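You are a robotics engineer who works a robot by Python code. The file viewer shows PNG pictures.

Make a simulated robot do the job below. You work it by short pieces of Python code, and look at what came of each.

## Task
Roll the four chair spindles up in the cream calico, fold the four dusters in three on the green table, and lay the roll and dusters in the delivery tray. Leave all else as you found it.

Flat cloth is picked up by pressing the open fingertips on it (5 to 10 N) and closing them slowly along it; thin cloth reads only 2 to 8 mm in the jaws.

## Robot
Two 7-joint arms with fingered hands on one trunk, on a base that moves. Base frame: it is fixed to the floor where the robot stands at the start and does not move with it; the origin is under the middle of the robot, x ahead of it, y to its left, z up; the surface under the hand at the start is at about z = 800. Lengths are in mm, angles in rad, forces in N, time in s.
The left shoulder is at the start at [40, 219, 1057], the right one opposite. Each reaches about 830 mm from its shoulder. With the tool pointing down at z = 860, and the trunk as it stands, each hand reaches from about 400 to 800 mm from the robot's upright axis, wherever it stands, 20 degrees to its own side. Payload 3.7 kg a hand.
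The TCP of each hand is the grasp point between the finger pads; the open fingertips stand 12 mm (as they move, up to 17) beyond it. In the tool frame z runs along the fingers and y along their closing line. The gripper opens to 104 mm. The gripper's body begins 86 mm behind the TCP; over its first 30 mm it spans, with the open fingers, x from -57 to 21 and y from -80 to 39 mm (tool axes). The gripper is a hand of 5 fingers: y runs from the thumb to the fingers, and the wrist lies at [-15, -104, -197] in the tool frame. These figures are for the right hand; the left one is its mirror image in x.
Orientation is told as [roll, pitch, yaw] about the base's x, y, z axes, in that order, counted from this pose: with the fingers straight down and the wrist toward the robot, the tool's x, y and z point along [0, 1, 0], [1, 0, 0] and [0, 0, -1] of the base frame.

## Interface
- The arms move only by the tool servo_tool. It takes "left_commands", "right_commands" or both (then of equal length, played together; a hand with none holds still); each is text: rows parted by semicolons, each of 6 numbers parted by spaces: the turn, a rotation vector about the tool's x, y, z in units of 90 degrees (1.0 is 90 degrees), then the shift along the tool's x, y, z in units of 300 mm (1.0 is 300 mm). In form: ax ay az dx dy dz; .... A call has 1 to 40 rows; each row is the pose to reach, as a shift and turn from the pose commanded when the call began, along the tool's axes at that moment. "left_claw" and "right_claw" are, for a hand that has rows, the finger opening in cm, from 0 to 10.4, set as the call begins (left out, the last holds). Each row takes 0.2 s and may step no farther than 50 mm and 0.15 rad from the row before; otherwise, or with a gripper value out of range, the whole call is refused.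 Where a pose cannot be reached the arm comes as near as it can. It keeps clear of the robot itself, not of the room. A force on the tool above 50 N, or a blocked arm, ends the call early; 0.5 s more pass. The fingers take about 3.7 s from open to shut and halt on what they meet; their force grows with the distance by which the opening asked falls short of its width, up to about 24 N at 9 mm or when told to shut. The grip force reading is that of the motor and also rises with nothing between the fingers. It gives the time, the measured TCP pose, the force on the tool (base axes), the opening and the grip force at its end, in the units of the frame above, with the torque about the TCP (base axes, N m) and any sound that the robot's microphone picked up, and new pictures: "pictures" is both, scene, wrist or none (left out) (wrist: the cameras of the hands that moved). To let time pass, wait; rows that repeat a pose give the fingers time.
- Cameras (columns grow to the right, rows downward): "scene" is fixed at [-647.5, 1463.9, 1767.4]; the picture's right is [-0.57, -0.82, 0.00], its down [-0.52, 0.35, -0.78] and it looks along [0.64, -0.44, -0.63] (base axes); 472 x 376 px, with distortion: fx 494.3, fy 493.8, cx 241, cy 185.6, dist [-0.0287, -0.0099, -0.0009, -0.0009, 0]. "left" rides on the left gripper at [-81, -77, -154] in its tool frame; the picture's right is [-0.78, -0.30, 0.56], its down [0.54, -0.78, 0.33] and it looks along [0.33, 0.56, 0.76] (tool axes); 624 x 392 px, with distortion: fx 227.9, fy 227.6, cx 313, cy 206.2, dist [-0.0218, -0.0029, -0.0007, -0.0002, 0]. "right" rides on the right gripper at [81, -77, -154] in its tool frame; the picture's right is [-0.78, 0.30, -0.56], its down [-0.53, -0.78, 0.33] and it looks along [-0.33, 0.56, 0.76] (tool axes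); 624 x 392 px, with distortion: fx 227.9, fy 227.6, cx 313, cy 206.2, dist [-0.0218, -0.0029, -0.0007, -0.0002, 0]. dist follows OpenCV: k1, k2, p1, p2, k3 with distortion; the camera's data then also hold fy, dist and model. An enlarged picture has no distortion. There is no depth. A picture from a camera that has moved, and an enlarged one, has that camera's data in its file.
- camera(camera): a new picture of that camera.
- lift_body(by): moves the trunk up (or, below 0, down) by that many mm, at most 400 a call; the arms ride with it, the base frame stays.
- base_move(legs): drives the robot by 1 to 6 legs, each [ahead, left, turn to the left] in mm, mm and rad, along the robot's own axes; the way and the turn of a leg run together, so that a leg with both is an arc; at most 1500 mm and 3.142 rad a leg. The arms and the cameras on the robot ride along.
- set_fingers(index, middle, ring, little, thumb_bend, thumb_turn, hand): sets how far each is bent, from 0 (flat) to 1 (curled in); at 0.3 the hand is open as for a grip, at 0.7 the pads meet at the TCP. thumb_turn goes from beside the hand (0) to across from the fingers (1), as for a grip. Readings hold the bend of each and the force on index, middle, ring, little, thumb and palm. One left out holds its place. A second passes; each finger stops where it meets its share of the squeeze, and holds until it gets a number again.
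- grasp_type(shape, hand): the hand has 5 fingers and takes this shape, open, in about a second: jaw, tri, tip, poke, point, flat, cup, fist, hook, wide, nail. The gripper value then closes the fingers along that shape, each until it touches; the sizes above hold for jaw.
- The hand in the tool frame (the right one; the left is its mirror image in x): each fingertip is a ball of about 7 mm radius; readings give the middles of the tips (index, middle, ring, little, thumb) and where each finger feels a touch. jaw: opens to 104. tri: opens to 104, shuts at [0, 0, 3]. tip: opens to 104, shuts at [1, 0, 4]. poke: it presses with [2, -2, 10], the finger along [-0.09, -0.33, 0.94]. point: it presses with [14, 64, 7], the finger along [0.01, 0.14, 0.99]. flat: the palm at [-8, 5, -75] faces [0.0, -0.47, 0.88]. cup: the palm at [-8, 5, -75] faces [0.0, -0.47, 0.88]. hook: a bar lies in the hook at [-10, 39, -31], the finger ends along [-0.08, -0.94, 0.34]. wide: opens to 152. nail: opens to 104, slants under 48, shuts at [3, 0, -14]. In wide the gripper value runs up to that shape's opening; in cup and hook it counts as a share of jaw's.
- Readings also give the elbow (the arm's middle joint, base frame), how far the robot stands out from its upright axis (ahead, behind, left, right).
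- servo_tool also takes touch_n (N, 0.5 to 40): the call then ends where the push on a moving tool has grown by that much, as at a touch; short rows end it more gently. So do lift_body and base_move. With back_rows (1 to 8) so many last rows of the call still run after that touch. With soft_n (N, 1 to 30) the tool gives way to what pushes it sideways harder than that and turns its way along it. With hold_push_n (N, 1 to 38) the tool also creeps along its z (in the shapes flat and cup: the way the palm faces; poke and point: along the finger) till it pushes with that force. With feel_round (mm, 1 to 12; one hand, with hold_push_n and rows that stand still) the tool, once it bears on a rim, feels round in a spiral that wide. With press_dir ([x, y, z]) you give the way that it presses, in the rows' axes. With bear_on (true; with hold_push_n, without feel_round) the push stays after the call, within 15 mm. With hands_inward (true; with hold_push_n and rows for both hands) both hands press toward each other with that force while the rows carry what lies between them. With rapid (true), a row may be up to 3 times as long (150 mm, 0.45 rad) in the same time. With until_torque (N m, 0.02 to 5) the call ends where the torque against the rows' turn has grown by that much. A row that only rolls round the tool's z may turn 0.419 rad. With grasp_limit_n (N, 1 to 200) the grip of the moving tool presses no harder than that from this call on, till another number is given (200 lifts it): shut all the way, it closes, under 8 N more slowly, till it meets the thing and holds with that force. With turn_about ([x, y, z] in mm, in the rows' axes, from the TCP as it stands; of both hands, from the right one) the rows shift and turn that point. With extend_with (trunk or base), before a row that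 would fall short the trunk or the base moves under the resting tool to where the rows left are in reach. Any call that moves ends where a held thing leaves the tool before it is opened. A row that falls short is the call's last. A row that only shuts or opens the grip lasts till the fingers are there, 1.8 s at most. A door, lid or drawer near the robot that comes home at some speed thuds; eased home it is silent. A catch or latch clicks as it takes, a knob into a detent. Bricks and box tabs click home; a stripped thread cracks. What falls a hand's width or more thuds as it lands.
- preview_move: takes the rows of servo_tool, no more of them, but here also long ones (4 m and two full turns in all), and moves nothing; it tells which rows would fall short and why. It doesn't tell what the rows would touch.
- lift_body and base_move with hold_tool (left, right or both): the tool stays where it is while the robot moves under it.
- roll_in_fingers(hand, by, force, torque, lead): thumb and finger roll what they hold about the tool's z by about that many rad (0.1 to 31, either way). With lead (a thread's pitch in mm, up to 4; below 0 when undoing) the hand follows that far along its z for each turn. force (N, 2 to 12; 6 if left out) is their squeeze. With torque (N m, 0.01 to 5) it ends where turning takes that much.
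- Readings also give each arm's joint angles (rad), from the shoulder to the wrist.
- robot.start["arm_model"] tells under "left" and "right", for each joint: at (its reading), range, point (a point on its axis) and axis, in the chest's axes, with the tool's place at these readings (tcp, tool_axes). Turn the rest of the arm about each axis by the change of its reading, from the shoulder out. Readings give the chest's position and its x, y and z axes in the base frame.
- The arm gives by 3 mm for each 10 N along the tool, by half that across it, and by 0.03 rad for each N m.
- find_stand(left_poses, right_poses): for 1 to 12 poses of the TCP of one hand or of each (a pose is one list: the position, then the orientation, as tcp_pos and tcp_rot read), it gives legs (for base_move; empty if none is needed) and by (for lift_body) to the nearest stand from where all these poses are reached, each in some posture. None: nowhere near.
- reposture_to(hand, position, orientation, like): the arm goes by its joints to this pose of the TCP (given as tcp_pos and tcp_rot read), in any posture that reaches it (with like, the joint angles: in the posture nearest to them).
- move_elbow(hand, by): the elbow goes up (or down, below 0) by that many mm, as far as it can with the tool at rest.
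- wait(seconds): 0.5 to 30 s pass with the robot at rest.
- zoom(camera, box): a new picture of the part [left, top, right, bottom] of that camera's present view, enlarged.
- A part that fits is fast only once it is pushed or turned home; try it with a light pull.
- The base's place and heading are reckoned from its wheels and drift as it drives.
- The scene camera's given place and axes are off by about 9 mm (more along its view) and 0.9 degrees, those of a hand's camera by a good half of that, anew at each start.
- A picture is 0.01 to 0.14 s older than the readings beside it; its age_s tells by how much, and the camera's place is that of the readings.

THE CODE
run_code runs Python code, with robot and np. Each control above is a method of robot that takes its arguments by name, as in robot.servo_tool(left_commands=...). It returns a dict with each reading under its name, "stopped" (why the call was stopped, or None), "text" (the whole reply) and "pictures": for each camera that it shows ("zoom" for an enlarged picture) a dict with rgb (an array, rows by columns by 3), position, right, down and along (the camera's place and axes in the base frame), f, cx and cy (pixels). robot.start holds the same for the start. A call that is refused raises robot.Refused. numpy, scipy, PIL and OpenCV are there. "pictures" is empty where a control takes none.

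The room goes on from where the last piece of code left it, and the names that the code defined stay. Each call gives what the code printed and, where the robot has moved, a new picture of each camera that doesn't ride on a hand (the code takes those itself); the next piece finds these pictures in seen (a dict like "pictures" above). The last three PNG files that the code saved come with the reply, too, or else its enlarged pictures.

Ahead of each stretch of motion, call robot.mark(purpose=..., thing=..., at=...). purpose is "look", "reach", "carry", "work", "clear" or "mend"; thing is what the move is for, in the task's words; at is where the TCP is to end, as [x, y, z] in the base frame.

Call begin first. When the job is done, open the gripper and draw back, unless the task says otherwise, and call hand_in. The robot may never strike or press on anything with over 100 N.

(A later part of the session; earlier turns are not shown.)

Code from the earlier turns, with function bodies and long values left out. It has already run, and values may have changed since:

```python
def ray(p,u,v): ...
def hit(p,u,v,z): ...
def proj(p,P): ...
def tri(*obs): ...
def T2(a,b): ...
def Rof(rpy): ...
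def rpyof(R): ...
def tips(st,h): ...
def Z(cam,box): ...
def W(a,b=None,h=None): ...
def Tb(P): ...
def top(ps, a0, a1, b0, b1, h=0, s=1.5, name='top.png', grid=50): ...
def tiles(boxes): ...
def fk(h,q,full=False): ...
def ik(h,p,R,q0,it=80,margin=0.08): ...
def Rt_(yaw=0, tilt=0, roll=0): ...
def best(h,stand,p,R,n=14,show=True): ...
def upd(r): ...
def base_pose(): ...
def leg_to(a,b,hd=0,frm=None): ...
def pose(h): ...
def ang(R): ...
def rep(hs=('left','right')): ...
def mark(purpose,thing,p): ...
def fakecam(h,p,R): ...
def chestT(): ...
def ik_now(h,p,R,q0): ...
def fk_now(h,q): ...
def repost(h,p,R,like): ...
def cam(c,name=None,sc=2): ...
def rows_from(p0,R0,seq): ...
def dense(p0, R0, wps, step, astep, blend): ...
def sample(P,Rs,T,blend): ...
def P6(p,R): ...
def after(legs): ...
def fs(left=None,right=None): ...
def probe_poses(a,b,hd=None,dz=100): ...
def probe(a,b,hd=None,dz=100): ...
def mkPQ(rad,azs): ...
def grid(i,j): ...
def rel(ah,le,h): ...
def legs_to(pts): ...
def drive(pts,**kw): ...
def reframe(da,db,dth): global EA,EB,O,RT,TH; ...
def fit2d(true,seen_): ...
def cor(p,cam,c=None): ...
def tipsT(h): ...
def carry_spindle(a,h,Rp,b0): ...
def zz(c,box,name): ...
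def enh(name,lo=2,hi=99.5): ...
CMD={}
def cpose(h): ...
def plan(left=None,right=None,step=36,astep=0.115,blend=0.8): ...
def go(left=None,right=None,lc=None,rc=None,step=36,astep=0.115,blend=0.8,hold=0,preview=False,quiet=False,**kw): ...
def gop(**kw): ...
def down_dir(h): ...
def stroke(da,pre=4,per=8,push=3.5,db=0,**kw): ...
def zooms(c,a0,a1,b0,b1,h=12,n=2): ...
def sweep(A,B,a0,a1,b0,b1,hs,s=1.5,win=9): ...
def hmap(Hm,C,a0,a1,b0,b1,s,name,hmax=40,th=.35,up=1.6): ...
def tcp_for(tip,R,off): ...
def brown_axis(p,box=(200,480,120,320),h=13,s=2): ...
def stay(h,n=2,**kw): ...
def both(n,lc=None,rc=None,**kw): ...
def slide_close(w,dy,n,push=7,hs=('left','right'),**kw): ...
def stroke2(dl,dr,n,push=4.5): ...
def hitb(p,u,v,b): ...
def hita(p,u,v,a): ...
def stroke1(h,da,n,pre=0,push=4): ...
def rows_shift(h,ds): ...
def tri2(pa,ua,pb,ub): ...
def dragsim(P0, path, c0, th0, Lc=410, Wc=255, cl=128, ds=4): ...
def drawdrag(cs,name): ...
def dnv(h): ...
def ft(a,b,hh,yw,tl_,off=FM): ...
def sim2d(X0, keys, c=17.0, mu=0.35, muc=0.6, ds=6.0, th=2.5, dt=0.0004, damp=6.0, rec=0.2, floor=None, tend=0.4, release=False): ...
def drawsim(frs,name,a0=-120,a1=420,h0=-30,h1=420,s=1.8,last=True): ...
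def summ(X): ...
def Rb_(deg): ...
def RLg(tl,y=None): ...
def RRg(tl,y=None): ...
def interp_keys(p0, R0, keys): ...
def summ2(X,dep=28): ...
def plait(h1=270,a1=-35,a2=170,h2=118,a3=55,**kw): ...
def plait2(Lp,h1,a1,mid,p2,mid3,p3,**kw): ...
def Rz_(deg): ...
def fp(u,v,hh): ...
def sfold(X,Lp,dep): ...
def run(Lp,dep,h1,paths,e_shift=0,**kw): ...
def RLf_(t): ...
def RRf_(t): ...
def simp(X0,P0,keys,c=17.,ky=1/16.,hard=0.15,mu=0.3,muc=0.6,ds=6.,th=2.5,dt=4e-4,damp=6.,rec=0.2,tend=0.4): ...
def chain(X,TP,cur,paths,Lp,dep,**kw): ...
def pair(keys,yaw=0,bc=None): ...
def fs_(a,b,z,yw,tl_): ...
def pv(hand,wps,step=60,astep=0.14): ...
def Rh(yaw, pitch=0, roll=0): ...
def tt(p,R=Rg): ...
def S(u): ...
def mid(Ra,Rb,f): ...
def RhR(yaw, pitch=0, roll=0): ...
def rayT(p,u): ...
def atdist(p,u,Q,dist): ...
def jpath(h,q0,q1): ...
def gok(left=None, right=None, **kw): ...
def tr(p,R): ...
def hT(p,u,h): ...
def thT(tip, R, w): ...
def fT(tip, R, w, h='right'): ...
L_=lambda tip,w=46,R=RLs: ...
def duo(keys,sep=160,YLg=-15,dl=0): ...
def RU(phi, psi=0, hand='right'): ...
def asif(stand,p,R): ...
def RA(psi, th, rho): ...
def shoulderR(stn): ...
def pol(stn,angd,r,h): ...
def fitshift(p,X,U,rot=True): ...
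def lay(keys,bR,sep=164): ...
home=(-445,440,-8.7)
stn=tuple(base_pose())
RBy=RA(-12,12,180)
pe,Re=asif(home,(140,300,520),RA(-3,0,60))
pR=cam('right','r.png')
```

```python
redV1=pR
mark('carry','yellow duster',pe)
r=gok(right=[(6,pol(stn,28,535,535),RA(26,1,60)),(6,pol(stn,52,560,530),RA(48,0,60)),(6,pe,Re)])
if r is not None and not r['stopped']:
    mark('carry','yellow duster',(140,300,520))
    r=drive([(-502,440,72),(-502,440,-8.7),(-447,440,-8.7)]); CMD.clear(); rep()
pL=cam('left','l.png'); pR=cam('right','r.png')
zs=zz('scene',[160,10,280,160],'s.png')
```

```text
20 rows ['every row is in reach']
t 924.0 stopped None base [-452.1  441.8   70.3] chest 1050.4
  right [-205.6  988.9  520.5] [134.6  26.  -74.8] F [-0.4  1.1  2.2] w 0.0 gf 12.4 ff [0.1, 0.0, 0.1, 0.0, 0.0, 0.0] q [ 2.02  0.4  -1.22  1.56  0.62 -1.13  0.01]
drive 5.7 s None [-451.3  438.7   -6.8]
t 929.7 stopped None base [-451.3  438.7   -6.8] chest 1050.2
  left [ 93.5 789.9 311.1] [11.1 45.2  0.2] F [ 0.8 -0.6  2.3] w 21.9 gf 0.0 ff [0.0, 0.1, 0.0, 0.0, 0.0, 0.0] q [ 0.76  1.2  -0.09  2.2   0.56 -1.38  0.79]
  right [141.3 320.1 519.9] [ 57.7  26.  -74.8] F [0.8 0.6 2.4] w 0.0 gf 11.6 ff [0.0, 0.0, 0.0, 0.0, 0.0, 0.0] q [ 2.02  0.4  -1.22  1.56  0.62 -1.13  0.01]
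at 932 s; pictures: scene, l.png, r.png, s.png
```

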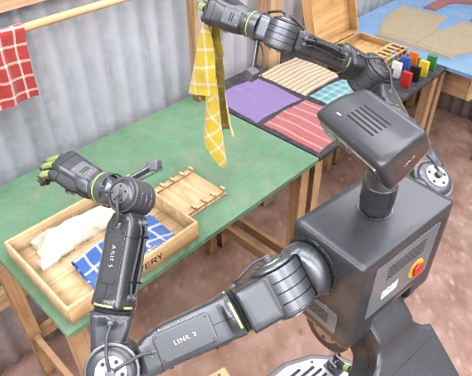

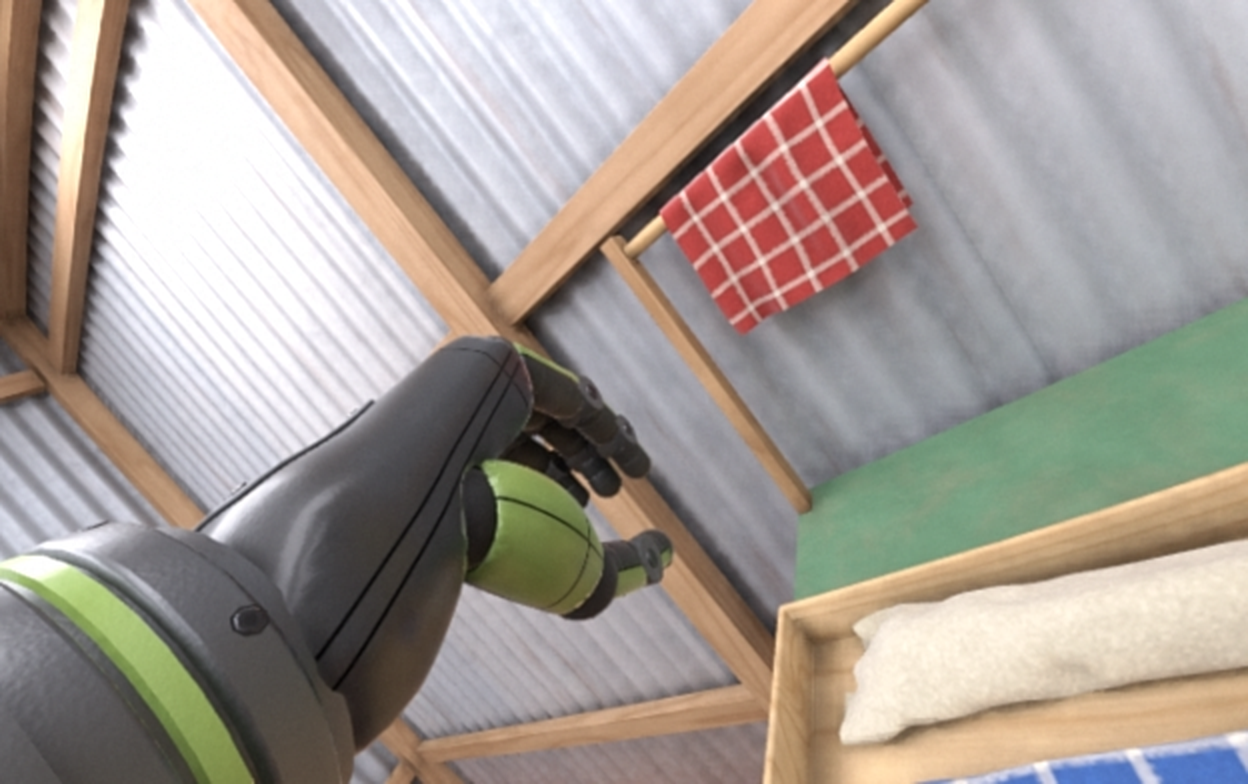

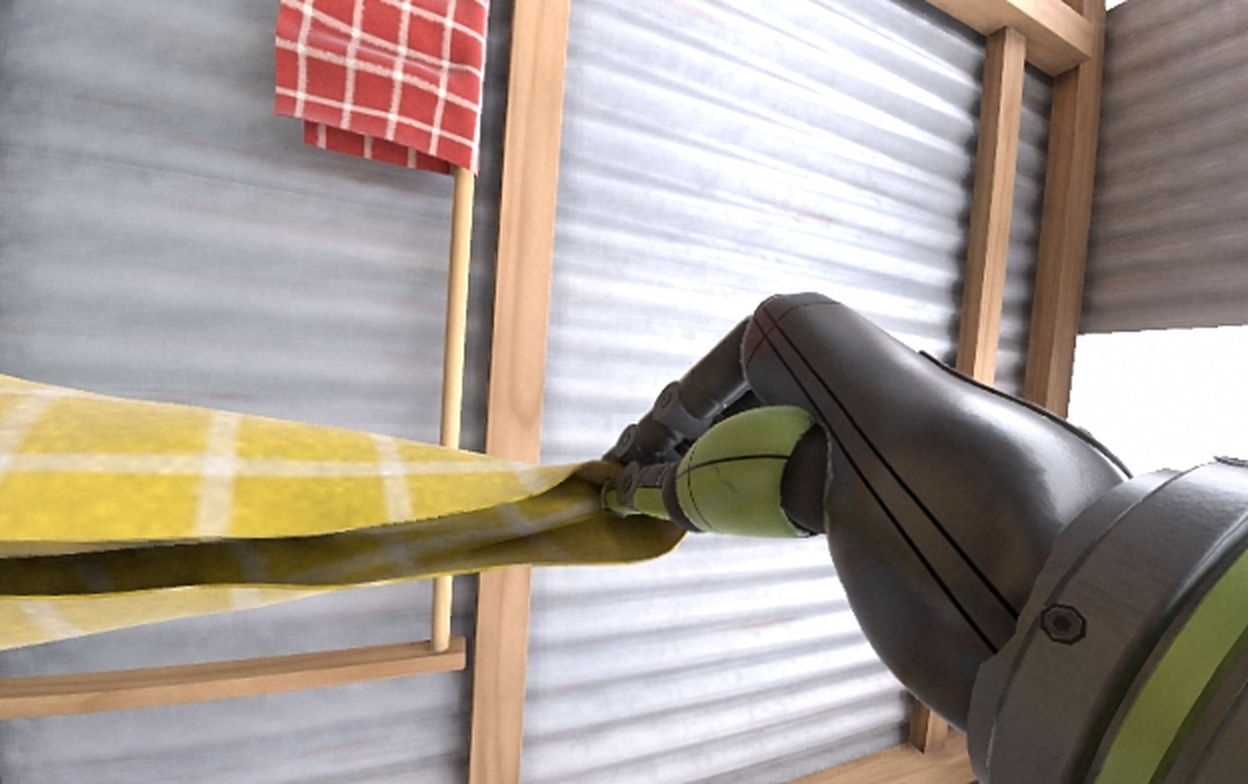

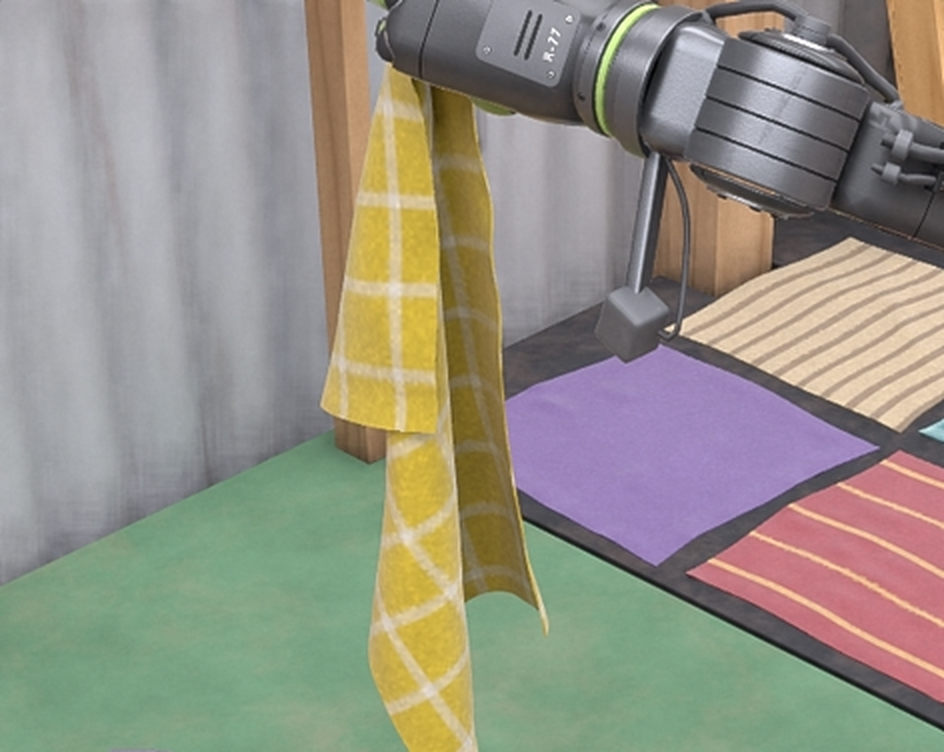

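```python
print('tray corner',hT(pL,(778,606),60),'red',hita(pL,743/2,335/2,544).round(0),hita(pL,917/2,227/2,541).round(0))
parkL=pL; parkR=pR
mark('reach','yellow duster second corner',(75,430,300))
r=gok(left=[(5,(110,740,240),Rh(-5,5,50)),(5,(105,570,260),Rh(-25,10,20)),(4,(70,435,295),Rh(-28,18))],lc=44)
pL=cam('left','l.png'); pR=cam('right','r.png')
zs=zz('scene',[170,50,260,122],'s.png')
```

```text
tray corner [313. 898.  60.] red [544. 823. 276.] [541. 607. 267.]
17 rows ['every row is in reach']
t 936.8 stopped None base [-451.4  438.7   -6.8] chest 1049.9
  left [ 69.7 435.6 293.6] [  62.     0.3 -107.9] F [ 1.  -0.6  3.9] w 42.4 gf 0.0 ff [0.0, 0.1, 0.1, 0.0, 0.0, 0.1] q [ 0.48 -0.15 -0.64  2.13 -1.08 -1.17  2.34]
at 937 s; pictures: scene, l.png, r.png, s.png
```

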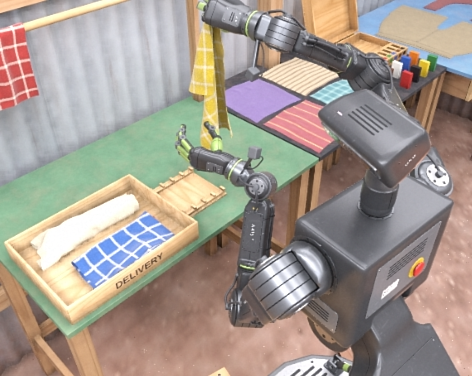

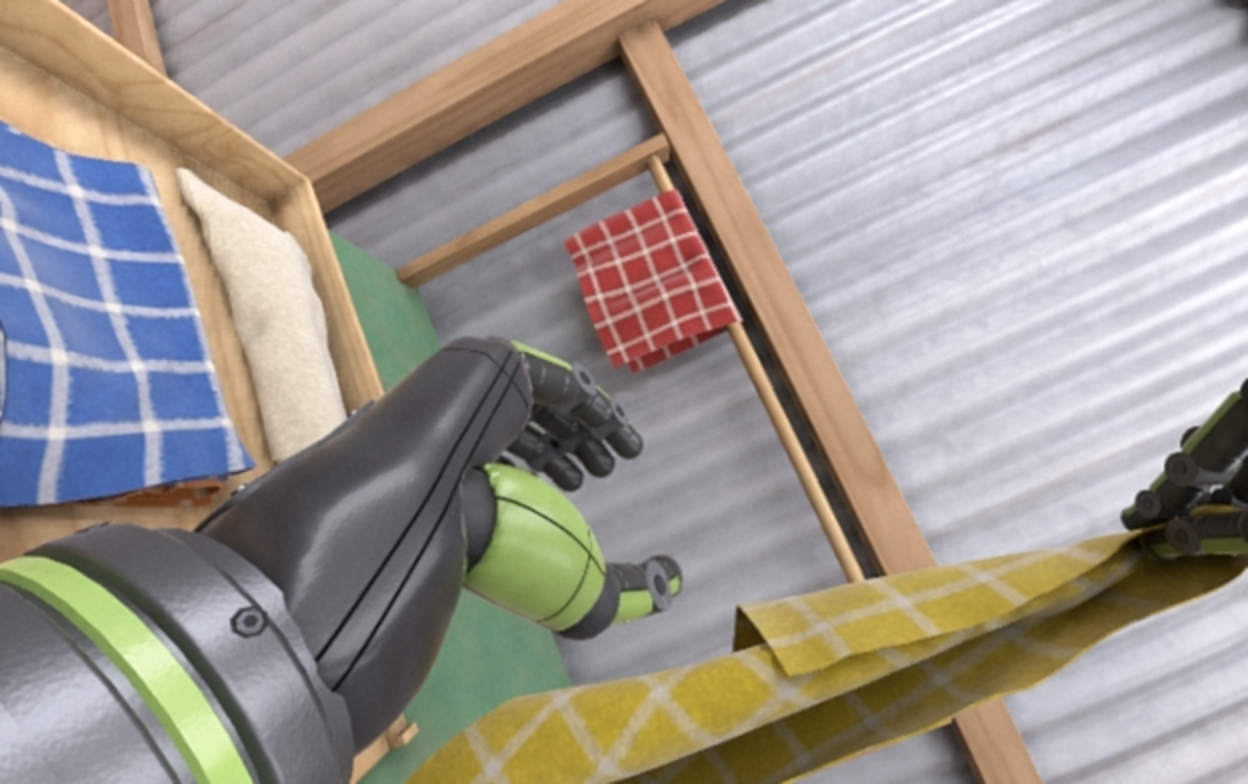

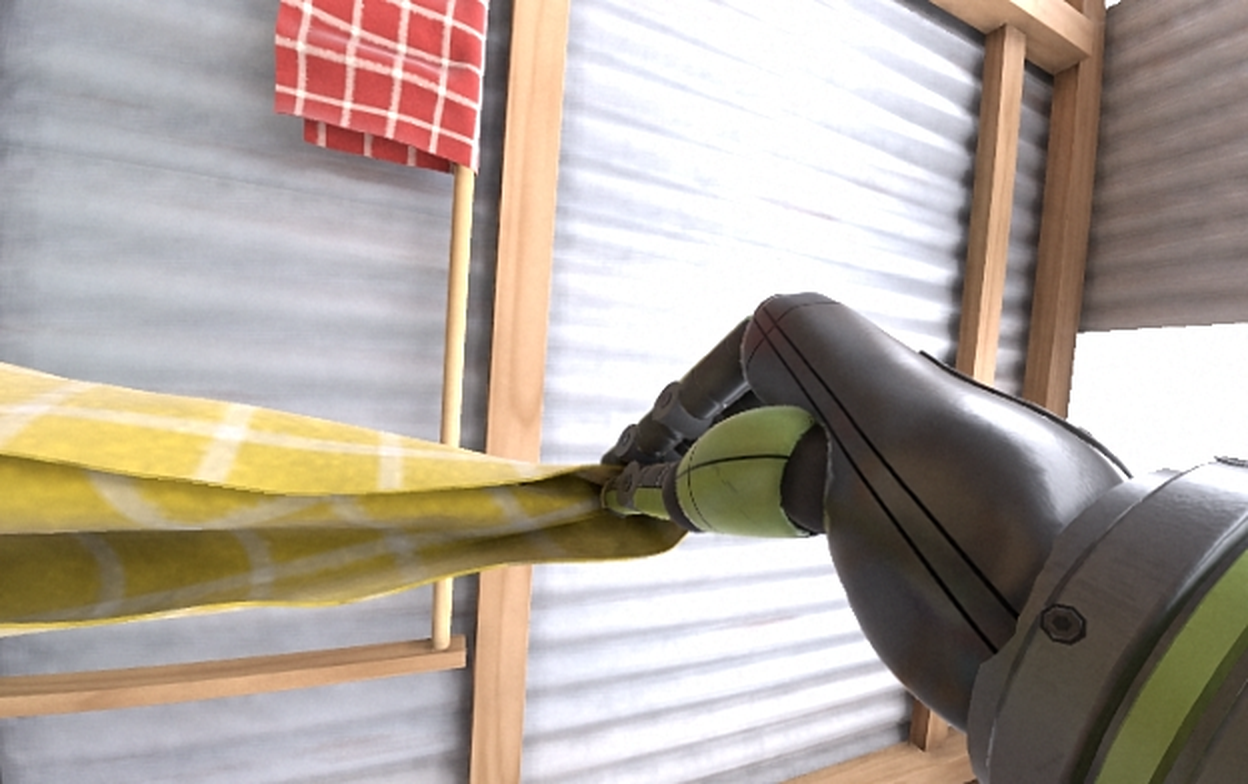

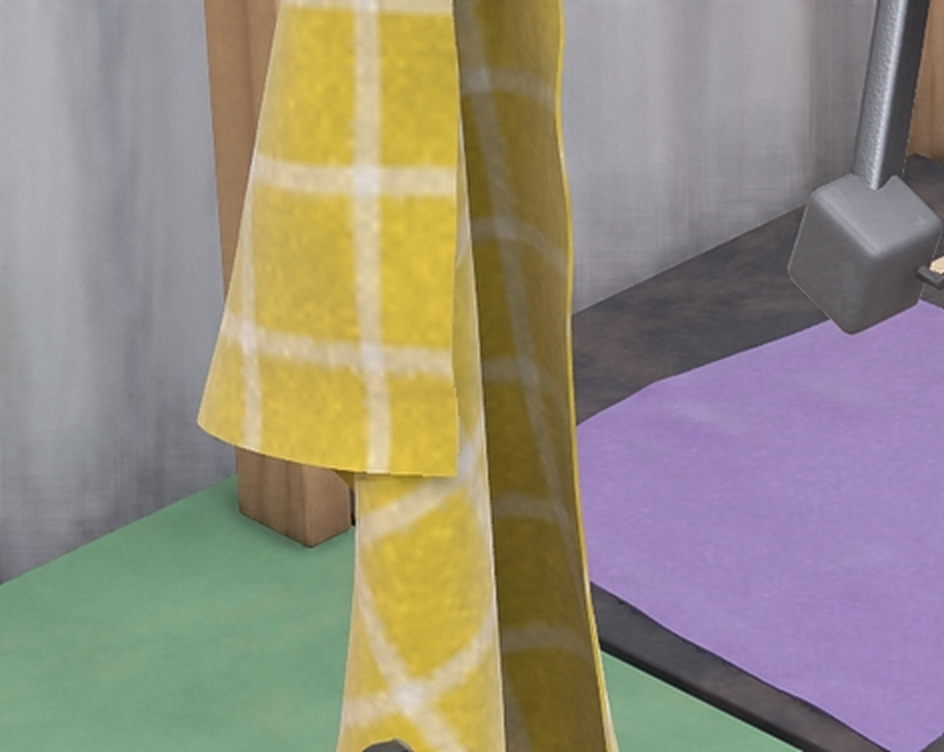

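```python
zl=zz('left',[330,240,530,366],'l.png'); zr=zz('right',[0,140,240,290],'r.png')
zs=zz('scene',[170,50,260,122],'s.png')
```

```text
at 937 s; pictures: l.png, r.png, s.png
```

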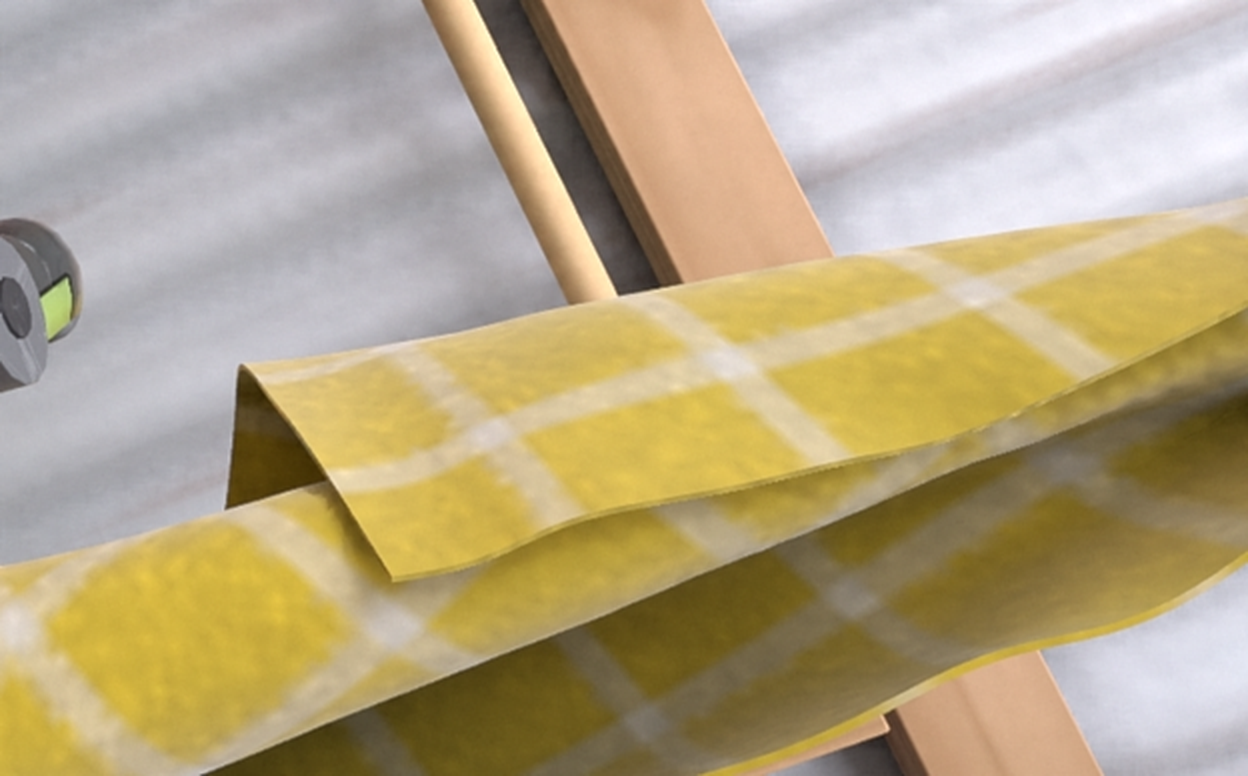

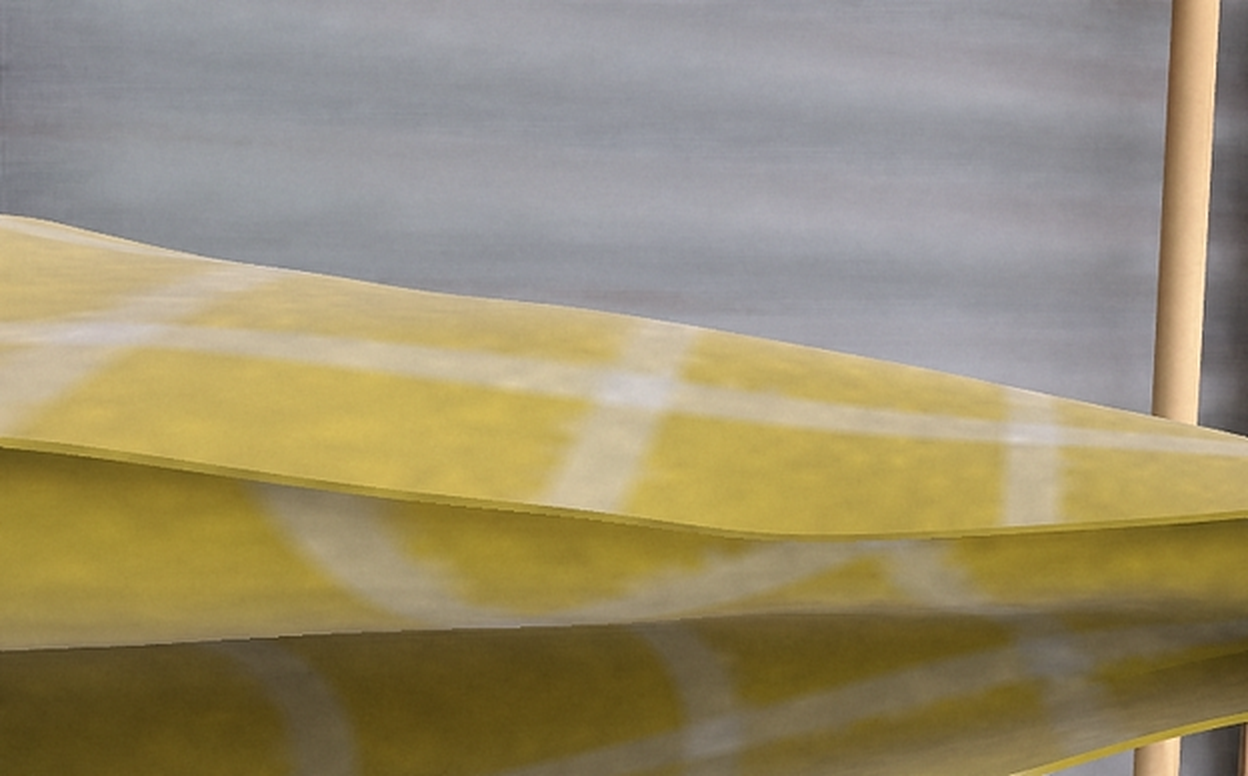

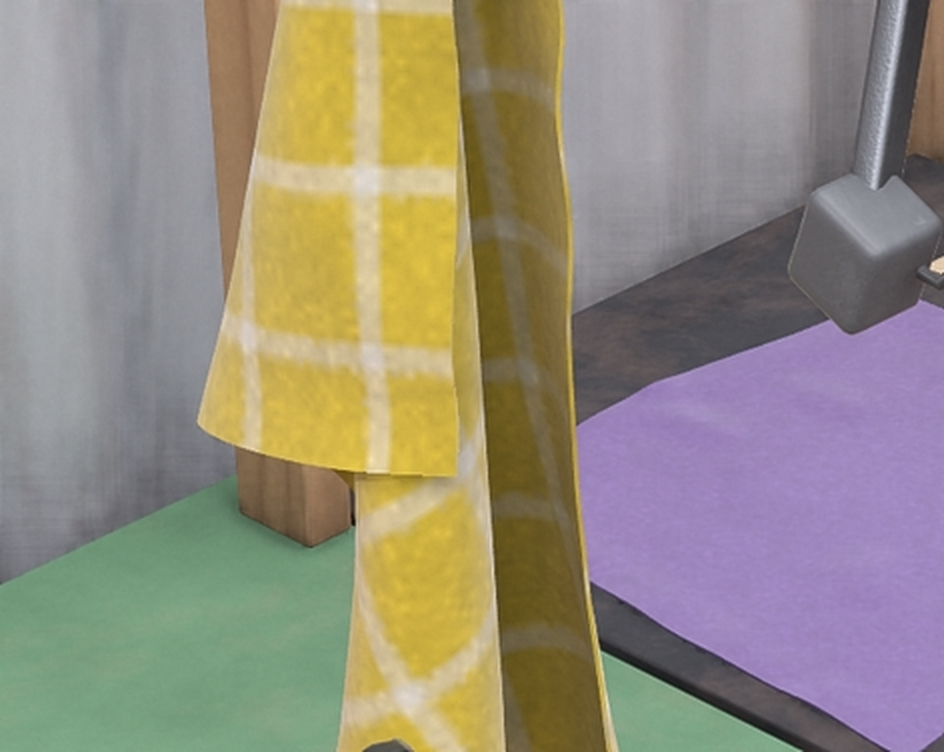

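```python
for nm,ul,ur in (('s1c1',(487,434),(110,333)),('s2c1',(722,363),(635,390)),('s3c1',(975,293),(1032,435)),('hem s2',(825,465),(580,510)),('hem s3',(1095,372),(1030,526)),('body x',(680,510),(300,490))):
    print(nm,tri2(zl,ul,zr,ur))
X1=tri2(zl,(487,434),zr,(110,333))[0]
# scene offset from s1c1
uv=proj(zs,W(X1)[None])[0]*2; off=np.array([372,358])-uv; print('off',off)
for nm,ul,us in (('corner',(393,580),(457,476)),('hem s1',(562,523),(453,362)),('c1 bottom',(335,482),(379,472)),('c2 bottom',(262,380),(254,450)),('s1c2',(400,350),(240,331))):
    print(nm,tri2(zl,ul,zs,np.array(us)-off))
for hh in (290,310):
    print('body silhouettes at h',hh)
print('body left sil',[hita(zl,u/2,v/2,a).round(0).tolist() for (u,v) in ((230,510),(0,565)) for a in (120,140)])
```

```text
s1c1 (array([130., 340., 349.]), 5.4)
s2c1 (array([133., 334., 390.]), 5.8)
s3c1 (array([133., 329., 433.]), 6.0)
hem s2 (array([115., 324., 392.]), 6.5)
hem s3 (array([115., 321., 435.]), 6.2)
body x (array([117., 325., 370.]), 7.3)
off [-80.708985    -6.84754084]
corner (array([106., 334., 323.]), 1.2)
hem s1 (array([112., 329., 350.]), 0.6)
c1 bottom (array([126., 342., 320.]), 2.3)
c2 bottom (array([165., 348., 315.]), 3.7)
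s1c2 (array([176., 340., 342.]), 5.5)
body silhouettes at h 290
body silhouettes at h 310
body left sil [[120.0, 346.0, 303.0], [140.0, 337.0, 301.0], [120.0, 352.0, 263.0], [140.0, 344.0, 258.0]]
at 937 s; pictures: none, as the robot has not moved
```

```python
Rg=Rh(-12,20)
mark('reach','yellow duster second corner',tt((143,331,302),Rg))
r=gok(left=[(3,tt((138,372,300),Rg),Rg),(4,tt((143,331,302),Rg),Rg)])
print(tipsT('left').round(0))
robot.wait(seconds=0.5)
pL=cam('left','l.png'); pR=cam('right','r.png')
zs=zz('scene',[170,60,250,124],'s.png')
```

```text
7 rows ['every row is in reach']
t 939.1 stopped None base [-451.4  438.7   -6.8] chest 1050.9
  left [146.4 361.6 300.1] [  77.8   -0.  -109.9] F [ 1.5 -0.4  4.4] w 42.4 gf 0.0 ff [0.1, 0.0, 0.0, 0.1, 0.0, 0.0] q [ 0.96 -0.19 -0.93  1.44 -1.16 -1.6   2.8 ]
[[154. 389. 307.]
 [160. 388. 291.]
 [162. 389. 274.]
 [156. 391. 255.]
 [143. 331. 302.]]
at 941 s; pictures: scene, l.png, r.png, s.png
```

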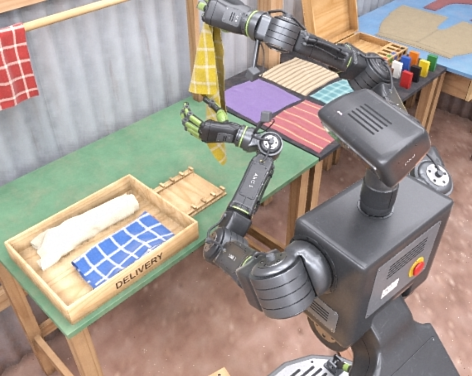

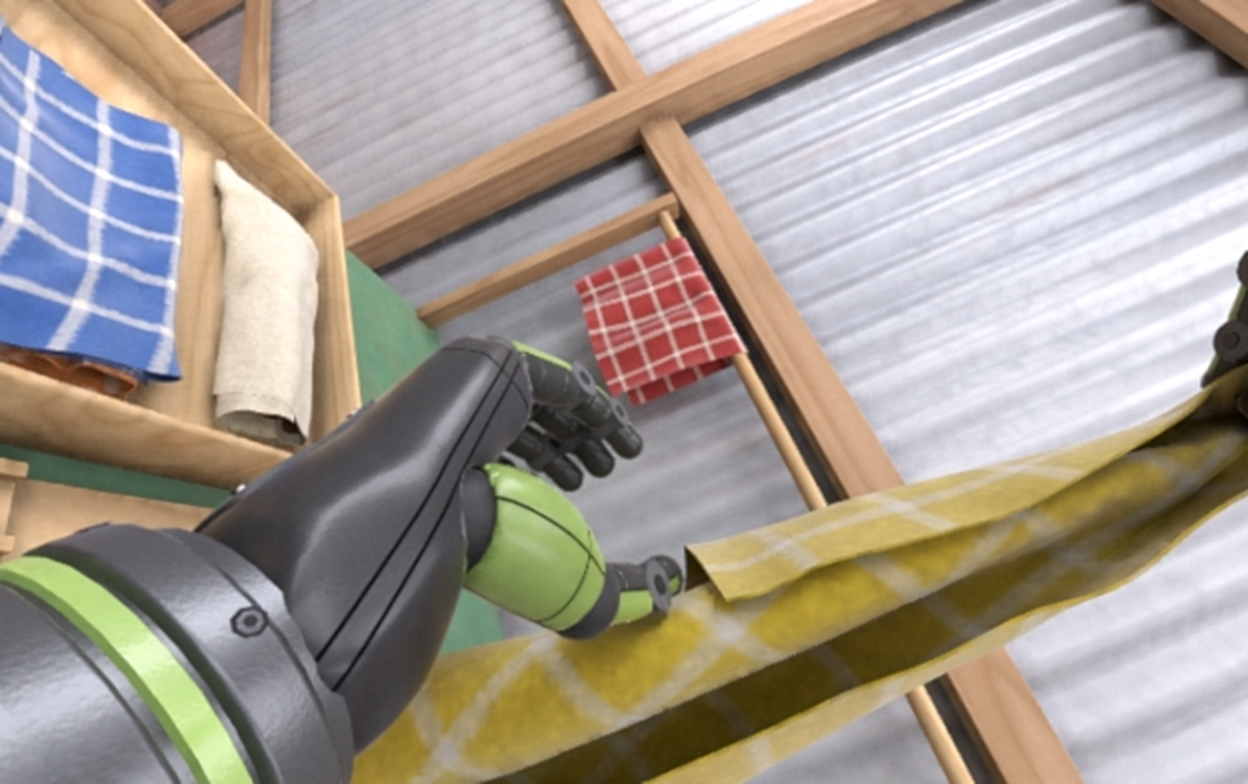

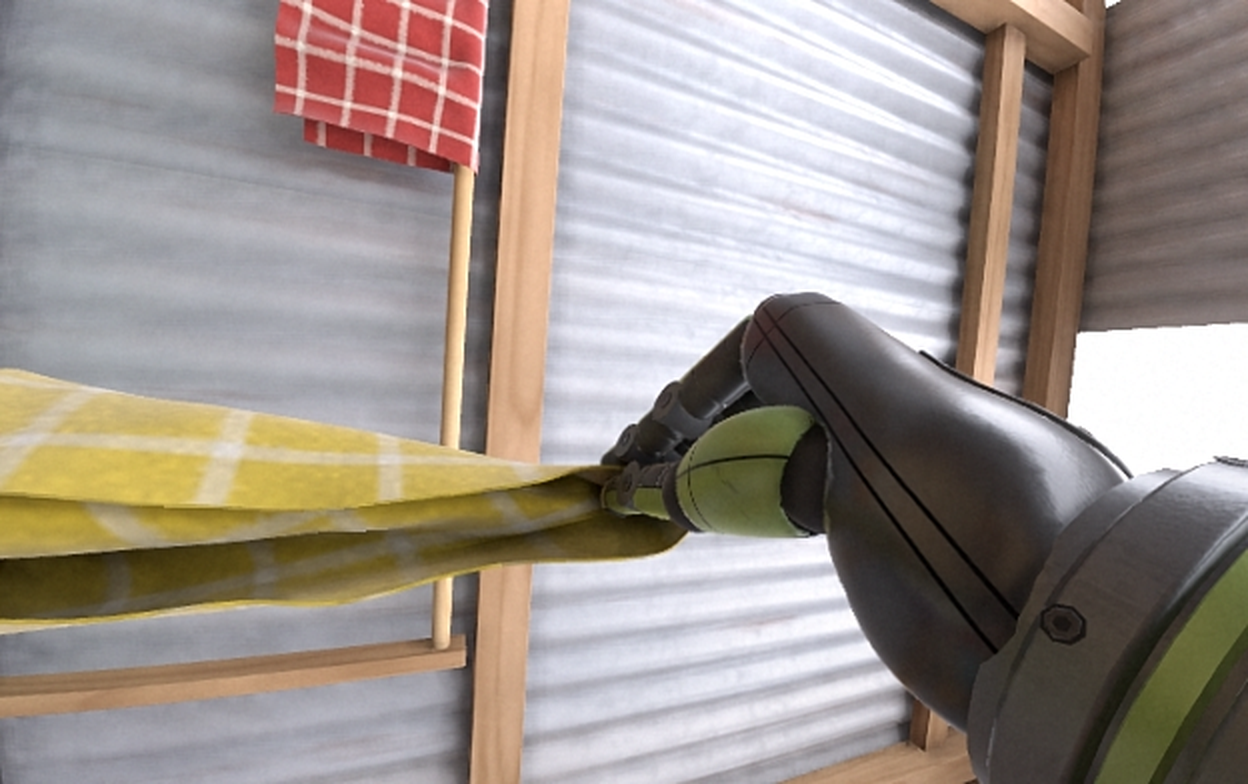

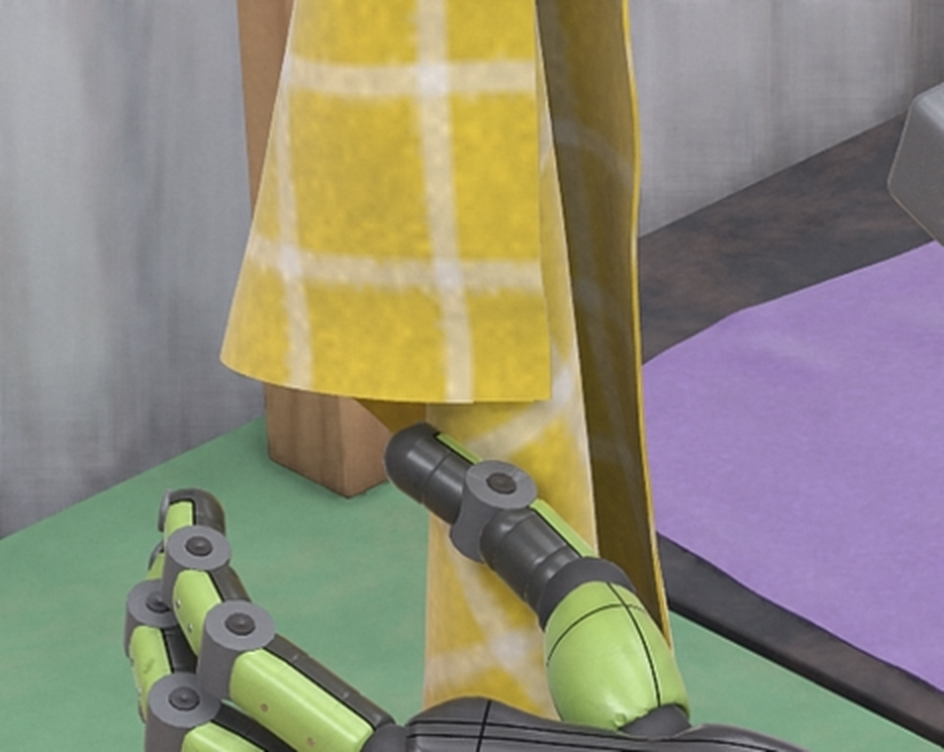

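```python
zl=zz('left',[290,240,470,353],'l.png'); zr=zz('right',[0,140,240,290],'r.png')
zs=zz('scene',[170,60,250,124],'s.png')
```

```text
at 941 s; pictures: l.png, r.png, s.png
```

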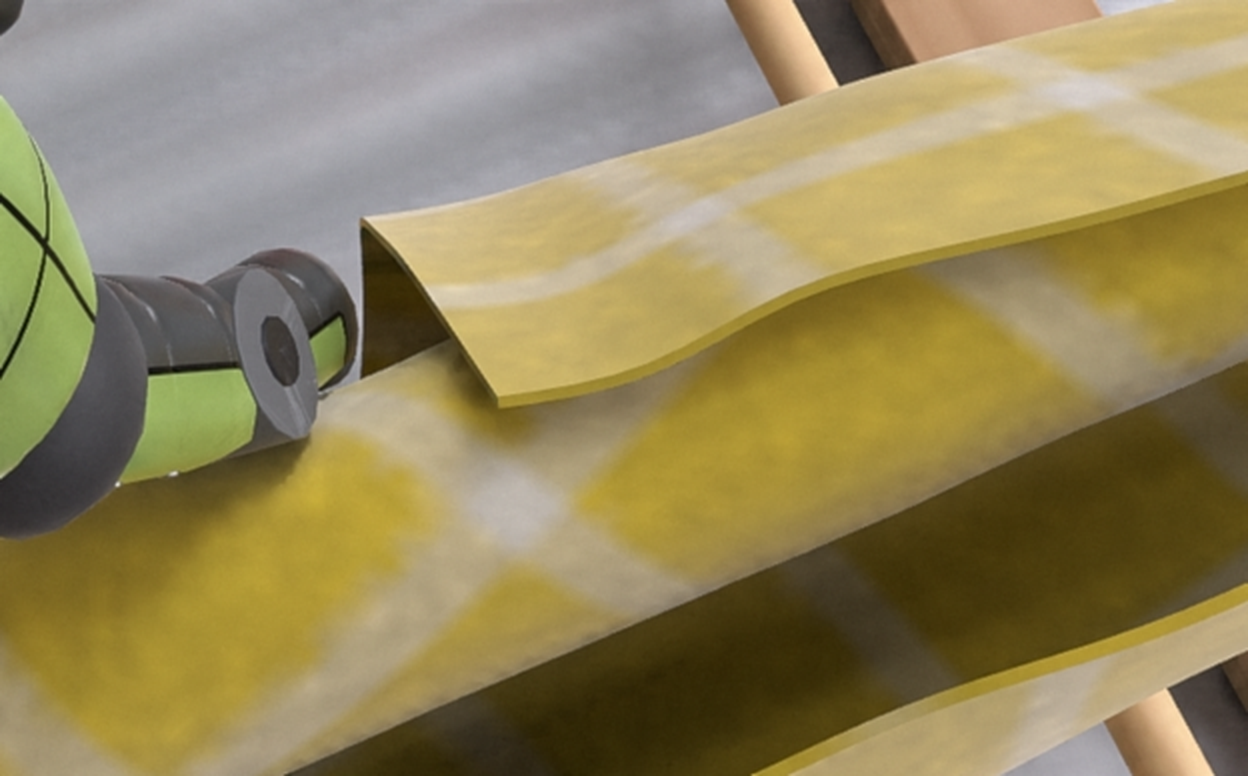

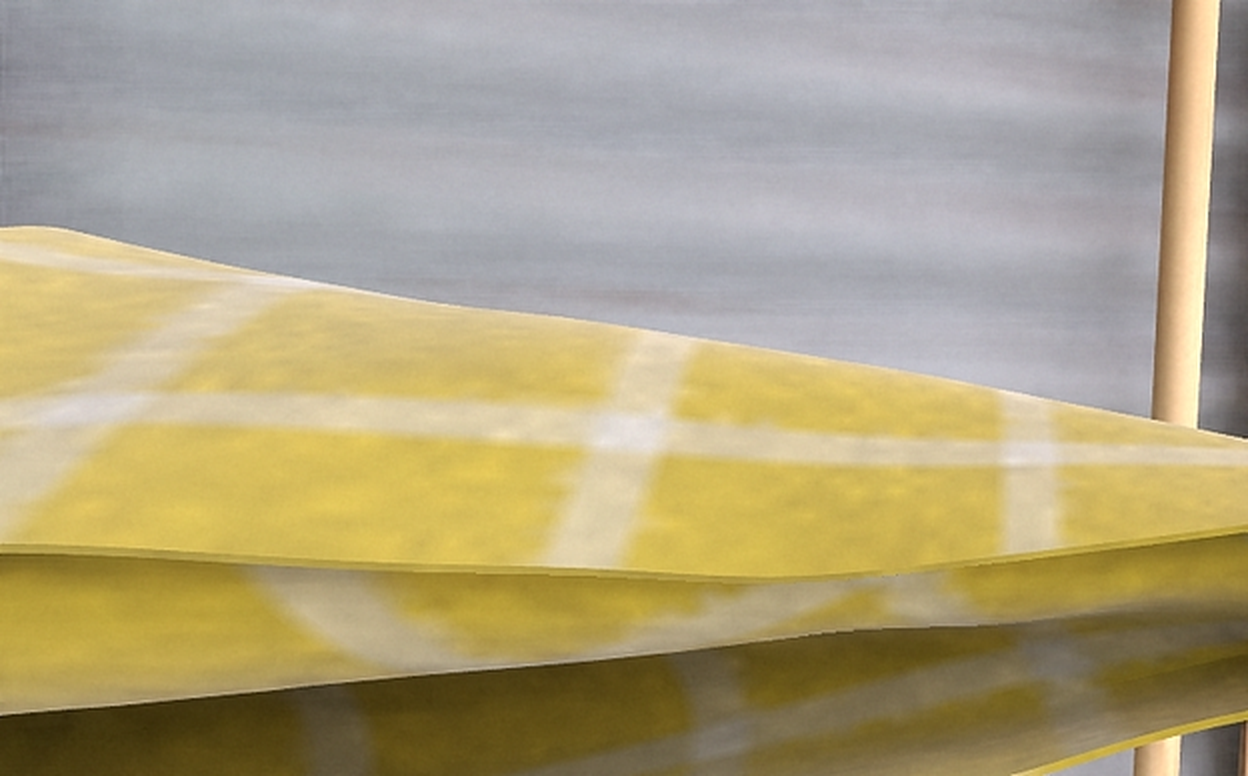

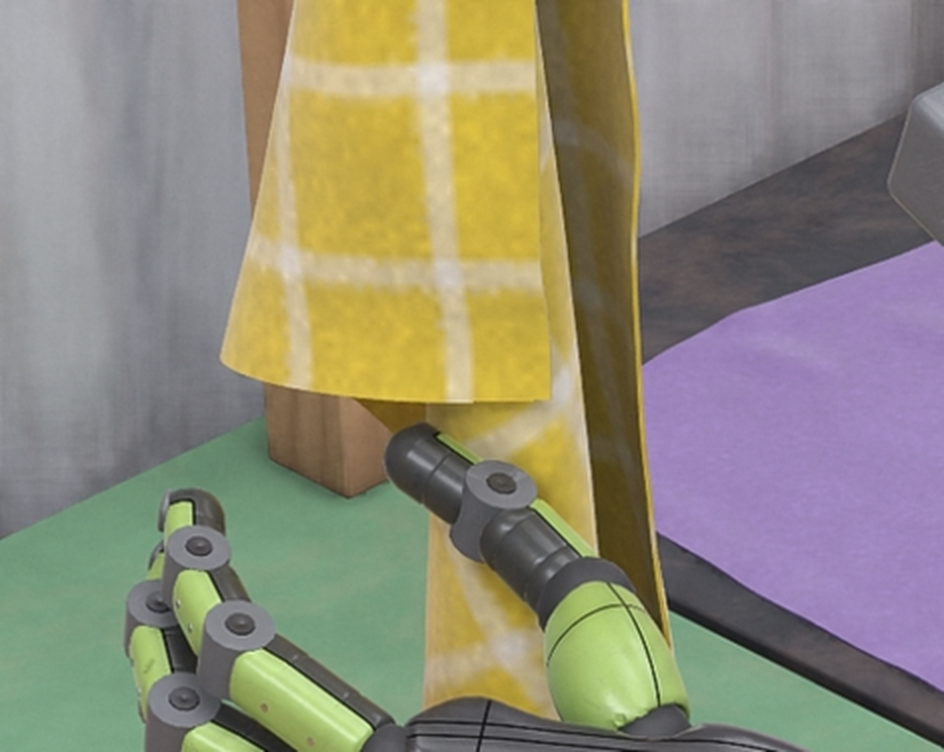

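```python
for nm,ul,ur in (('s1c1',(690,218),(85,410)),('s2c1',(1075,93),(625,432))):
    print(nm,tri2(zl,ul,zr,ur))
X1=tri2(zl,(690,218),zr,(85,410))[0]
uv=proj(zs,W(X1)[None])[0]*2; off=np.array([447,275])-uv; print('off',off)
print('thumb check',proj(zs,W(tipsT('left')[4])[None])[0]*2+off, proj(zl,W(tipsT('left')[4])[None])[0]*2)
for nm,ul,us in (('corner',(498,407),(552,399)),('hem s1',(790,295),(544,278)),('c1 bottom',(430,296),(459,402)),('c2 bottom',(372,230),(302,390)),('s1c2',(600,178),(292,262)),('far',(362,220),(222,360))):
    print(nm,tri2(zl,ul,zs,np.array(us)-off))
```

```text
s1c1 (array([134., 329., 347.]), 8.3)
s2c1 (array([140., 326., 389.]), 8.6)
off [-85.8095422   -2.69178423]
thumb check [420.16976453 445.01878514] [274.24634054 327.26403657]
corner (array([112., 317., 321.]), 2.8)
hem s1 (array([115., 316., 349.]), 1.9)
c1 bottom (array([131., 329., 318.]), 3.6)
c2 bottom (array([170., 341., 312.]), 5.7)
s1c2 (array([175., 337., 342.]), 6.9)
far (array([195., 344., 311.]), 3.6)
at 941 s; pictures: none, as the robot has not moved
```

```python
R1=Rh(-20,28)
r=gok(left=[(2,tt((160,335,300),Rh(-17,24)),Rh(-17,24)),(2,tt((174,333,303),R1),R1),(3,tt((176,333,323),R1),R1),(2,tt((176,333,323),R1),R1)])
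print(tipsT('left').round(0))
zl=zz('left',[260,220,470,353],'l.png'); pR=cam('right','r.png')
zs=zz('scene',[170,60,250,124],'s.png')
```

```text
9 rows ['every row is in reach']
t 943.3 stopped None base [-451.4  438.7   -6.8] chest 1050.3
  left [183.5 362.7 321.4] [  70.    -0.  -117.8] F [ 1.5 -0.6  4.3] w 42.4 gf 0.0 ff [0.1, 0.0, 0.0, 0.0, 0.1, 0.0] q [ 0.96 -0.16 -0.82  1.36 -1.21 -1.32  2.98]
[[194. 390. 328.]
 [202. 387. 314.]
 [206. 387. 297.]
 [203. 388. 278.]
 [175. 333. 323.]]
at 945 s; pictures: scene, l.png, r.png, s.png
```

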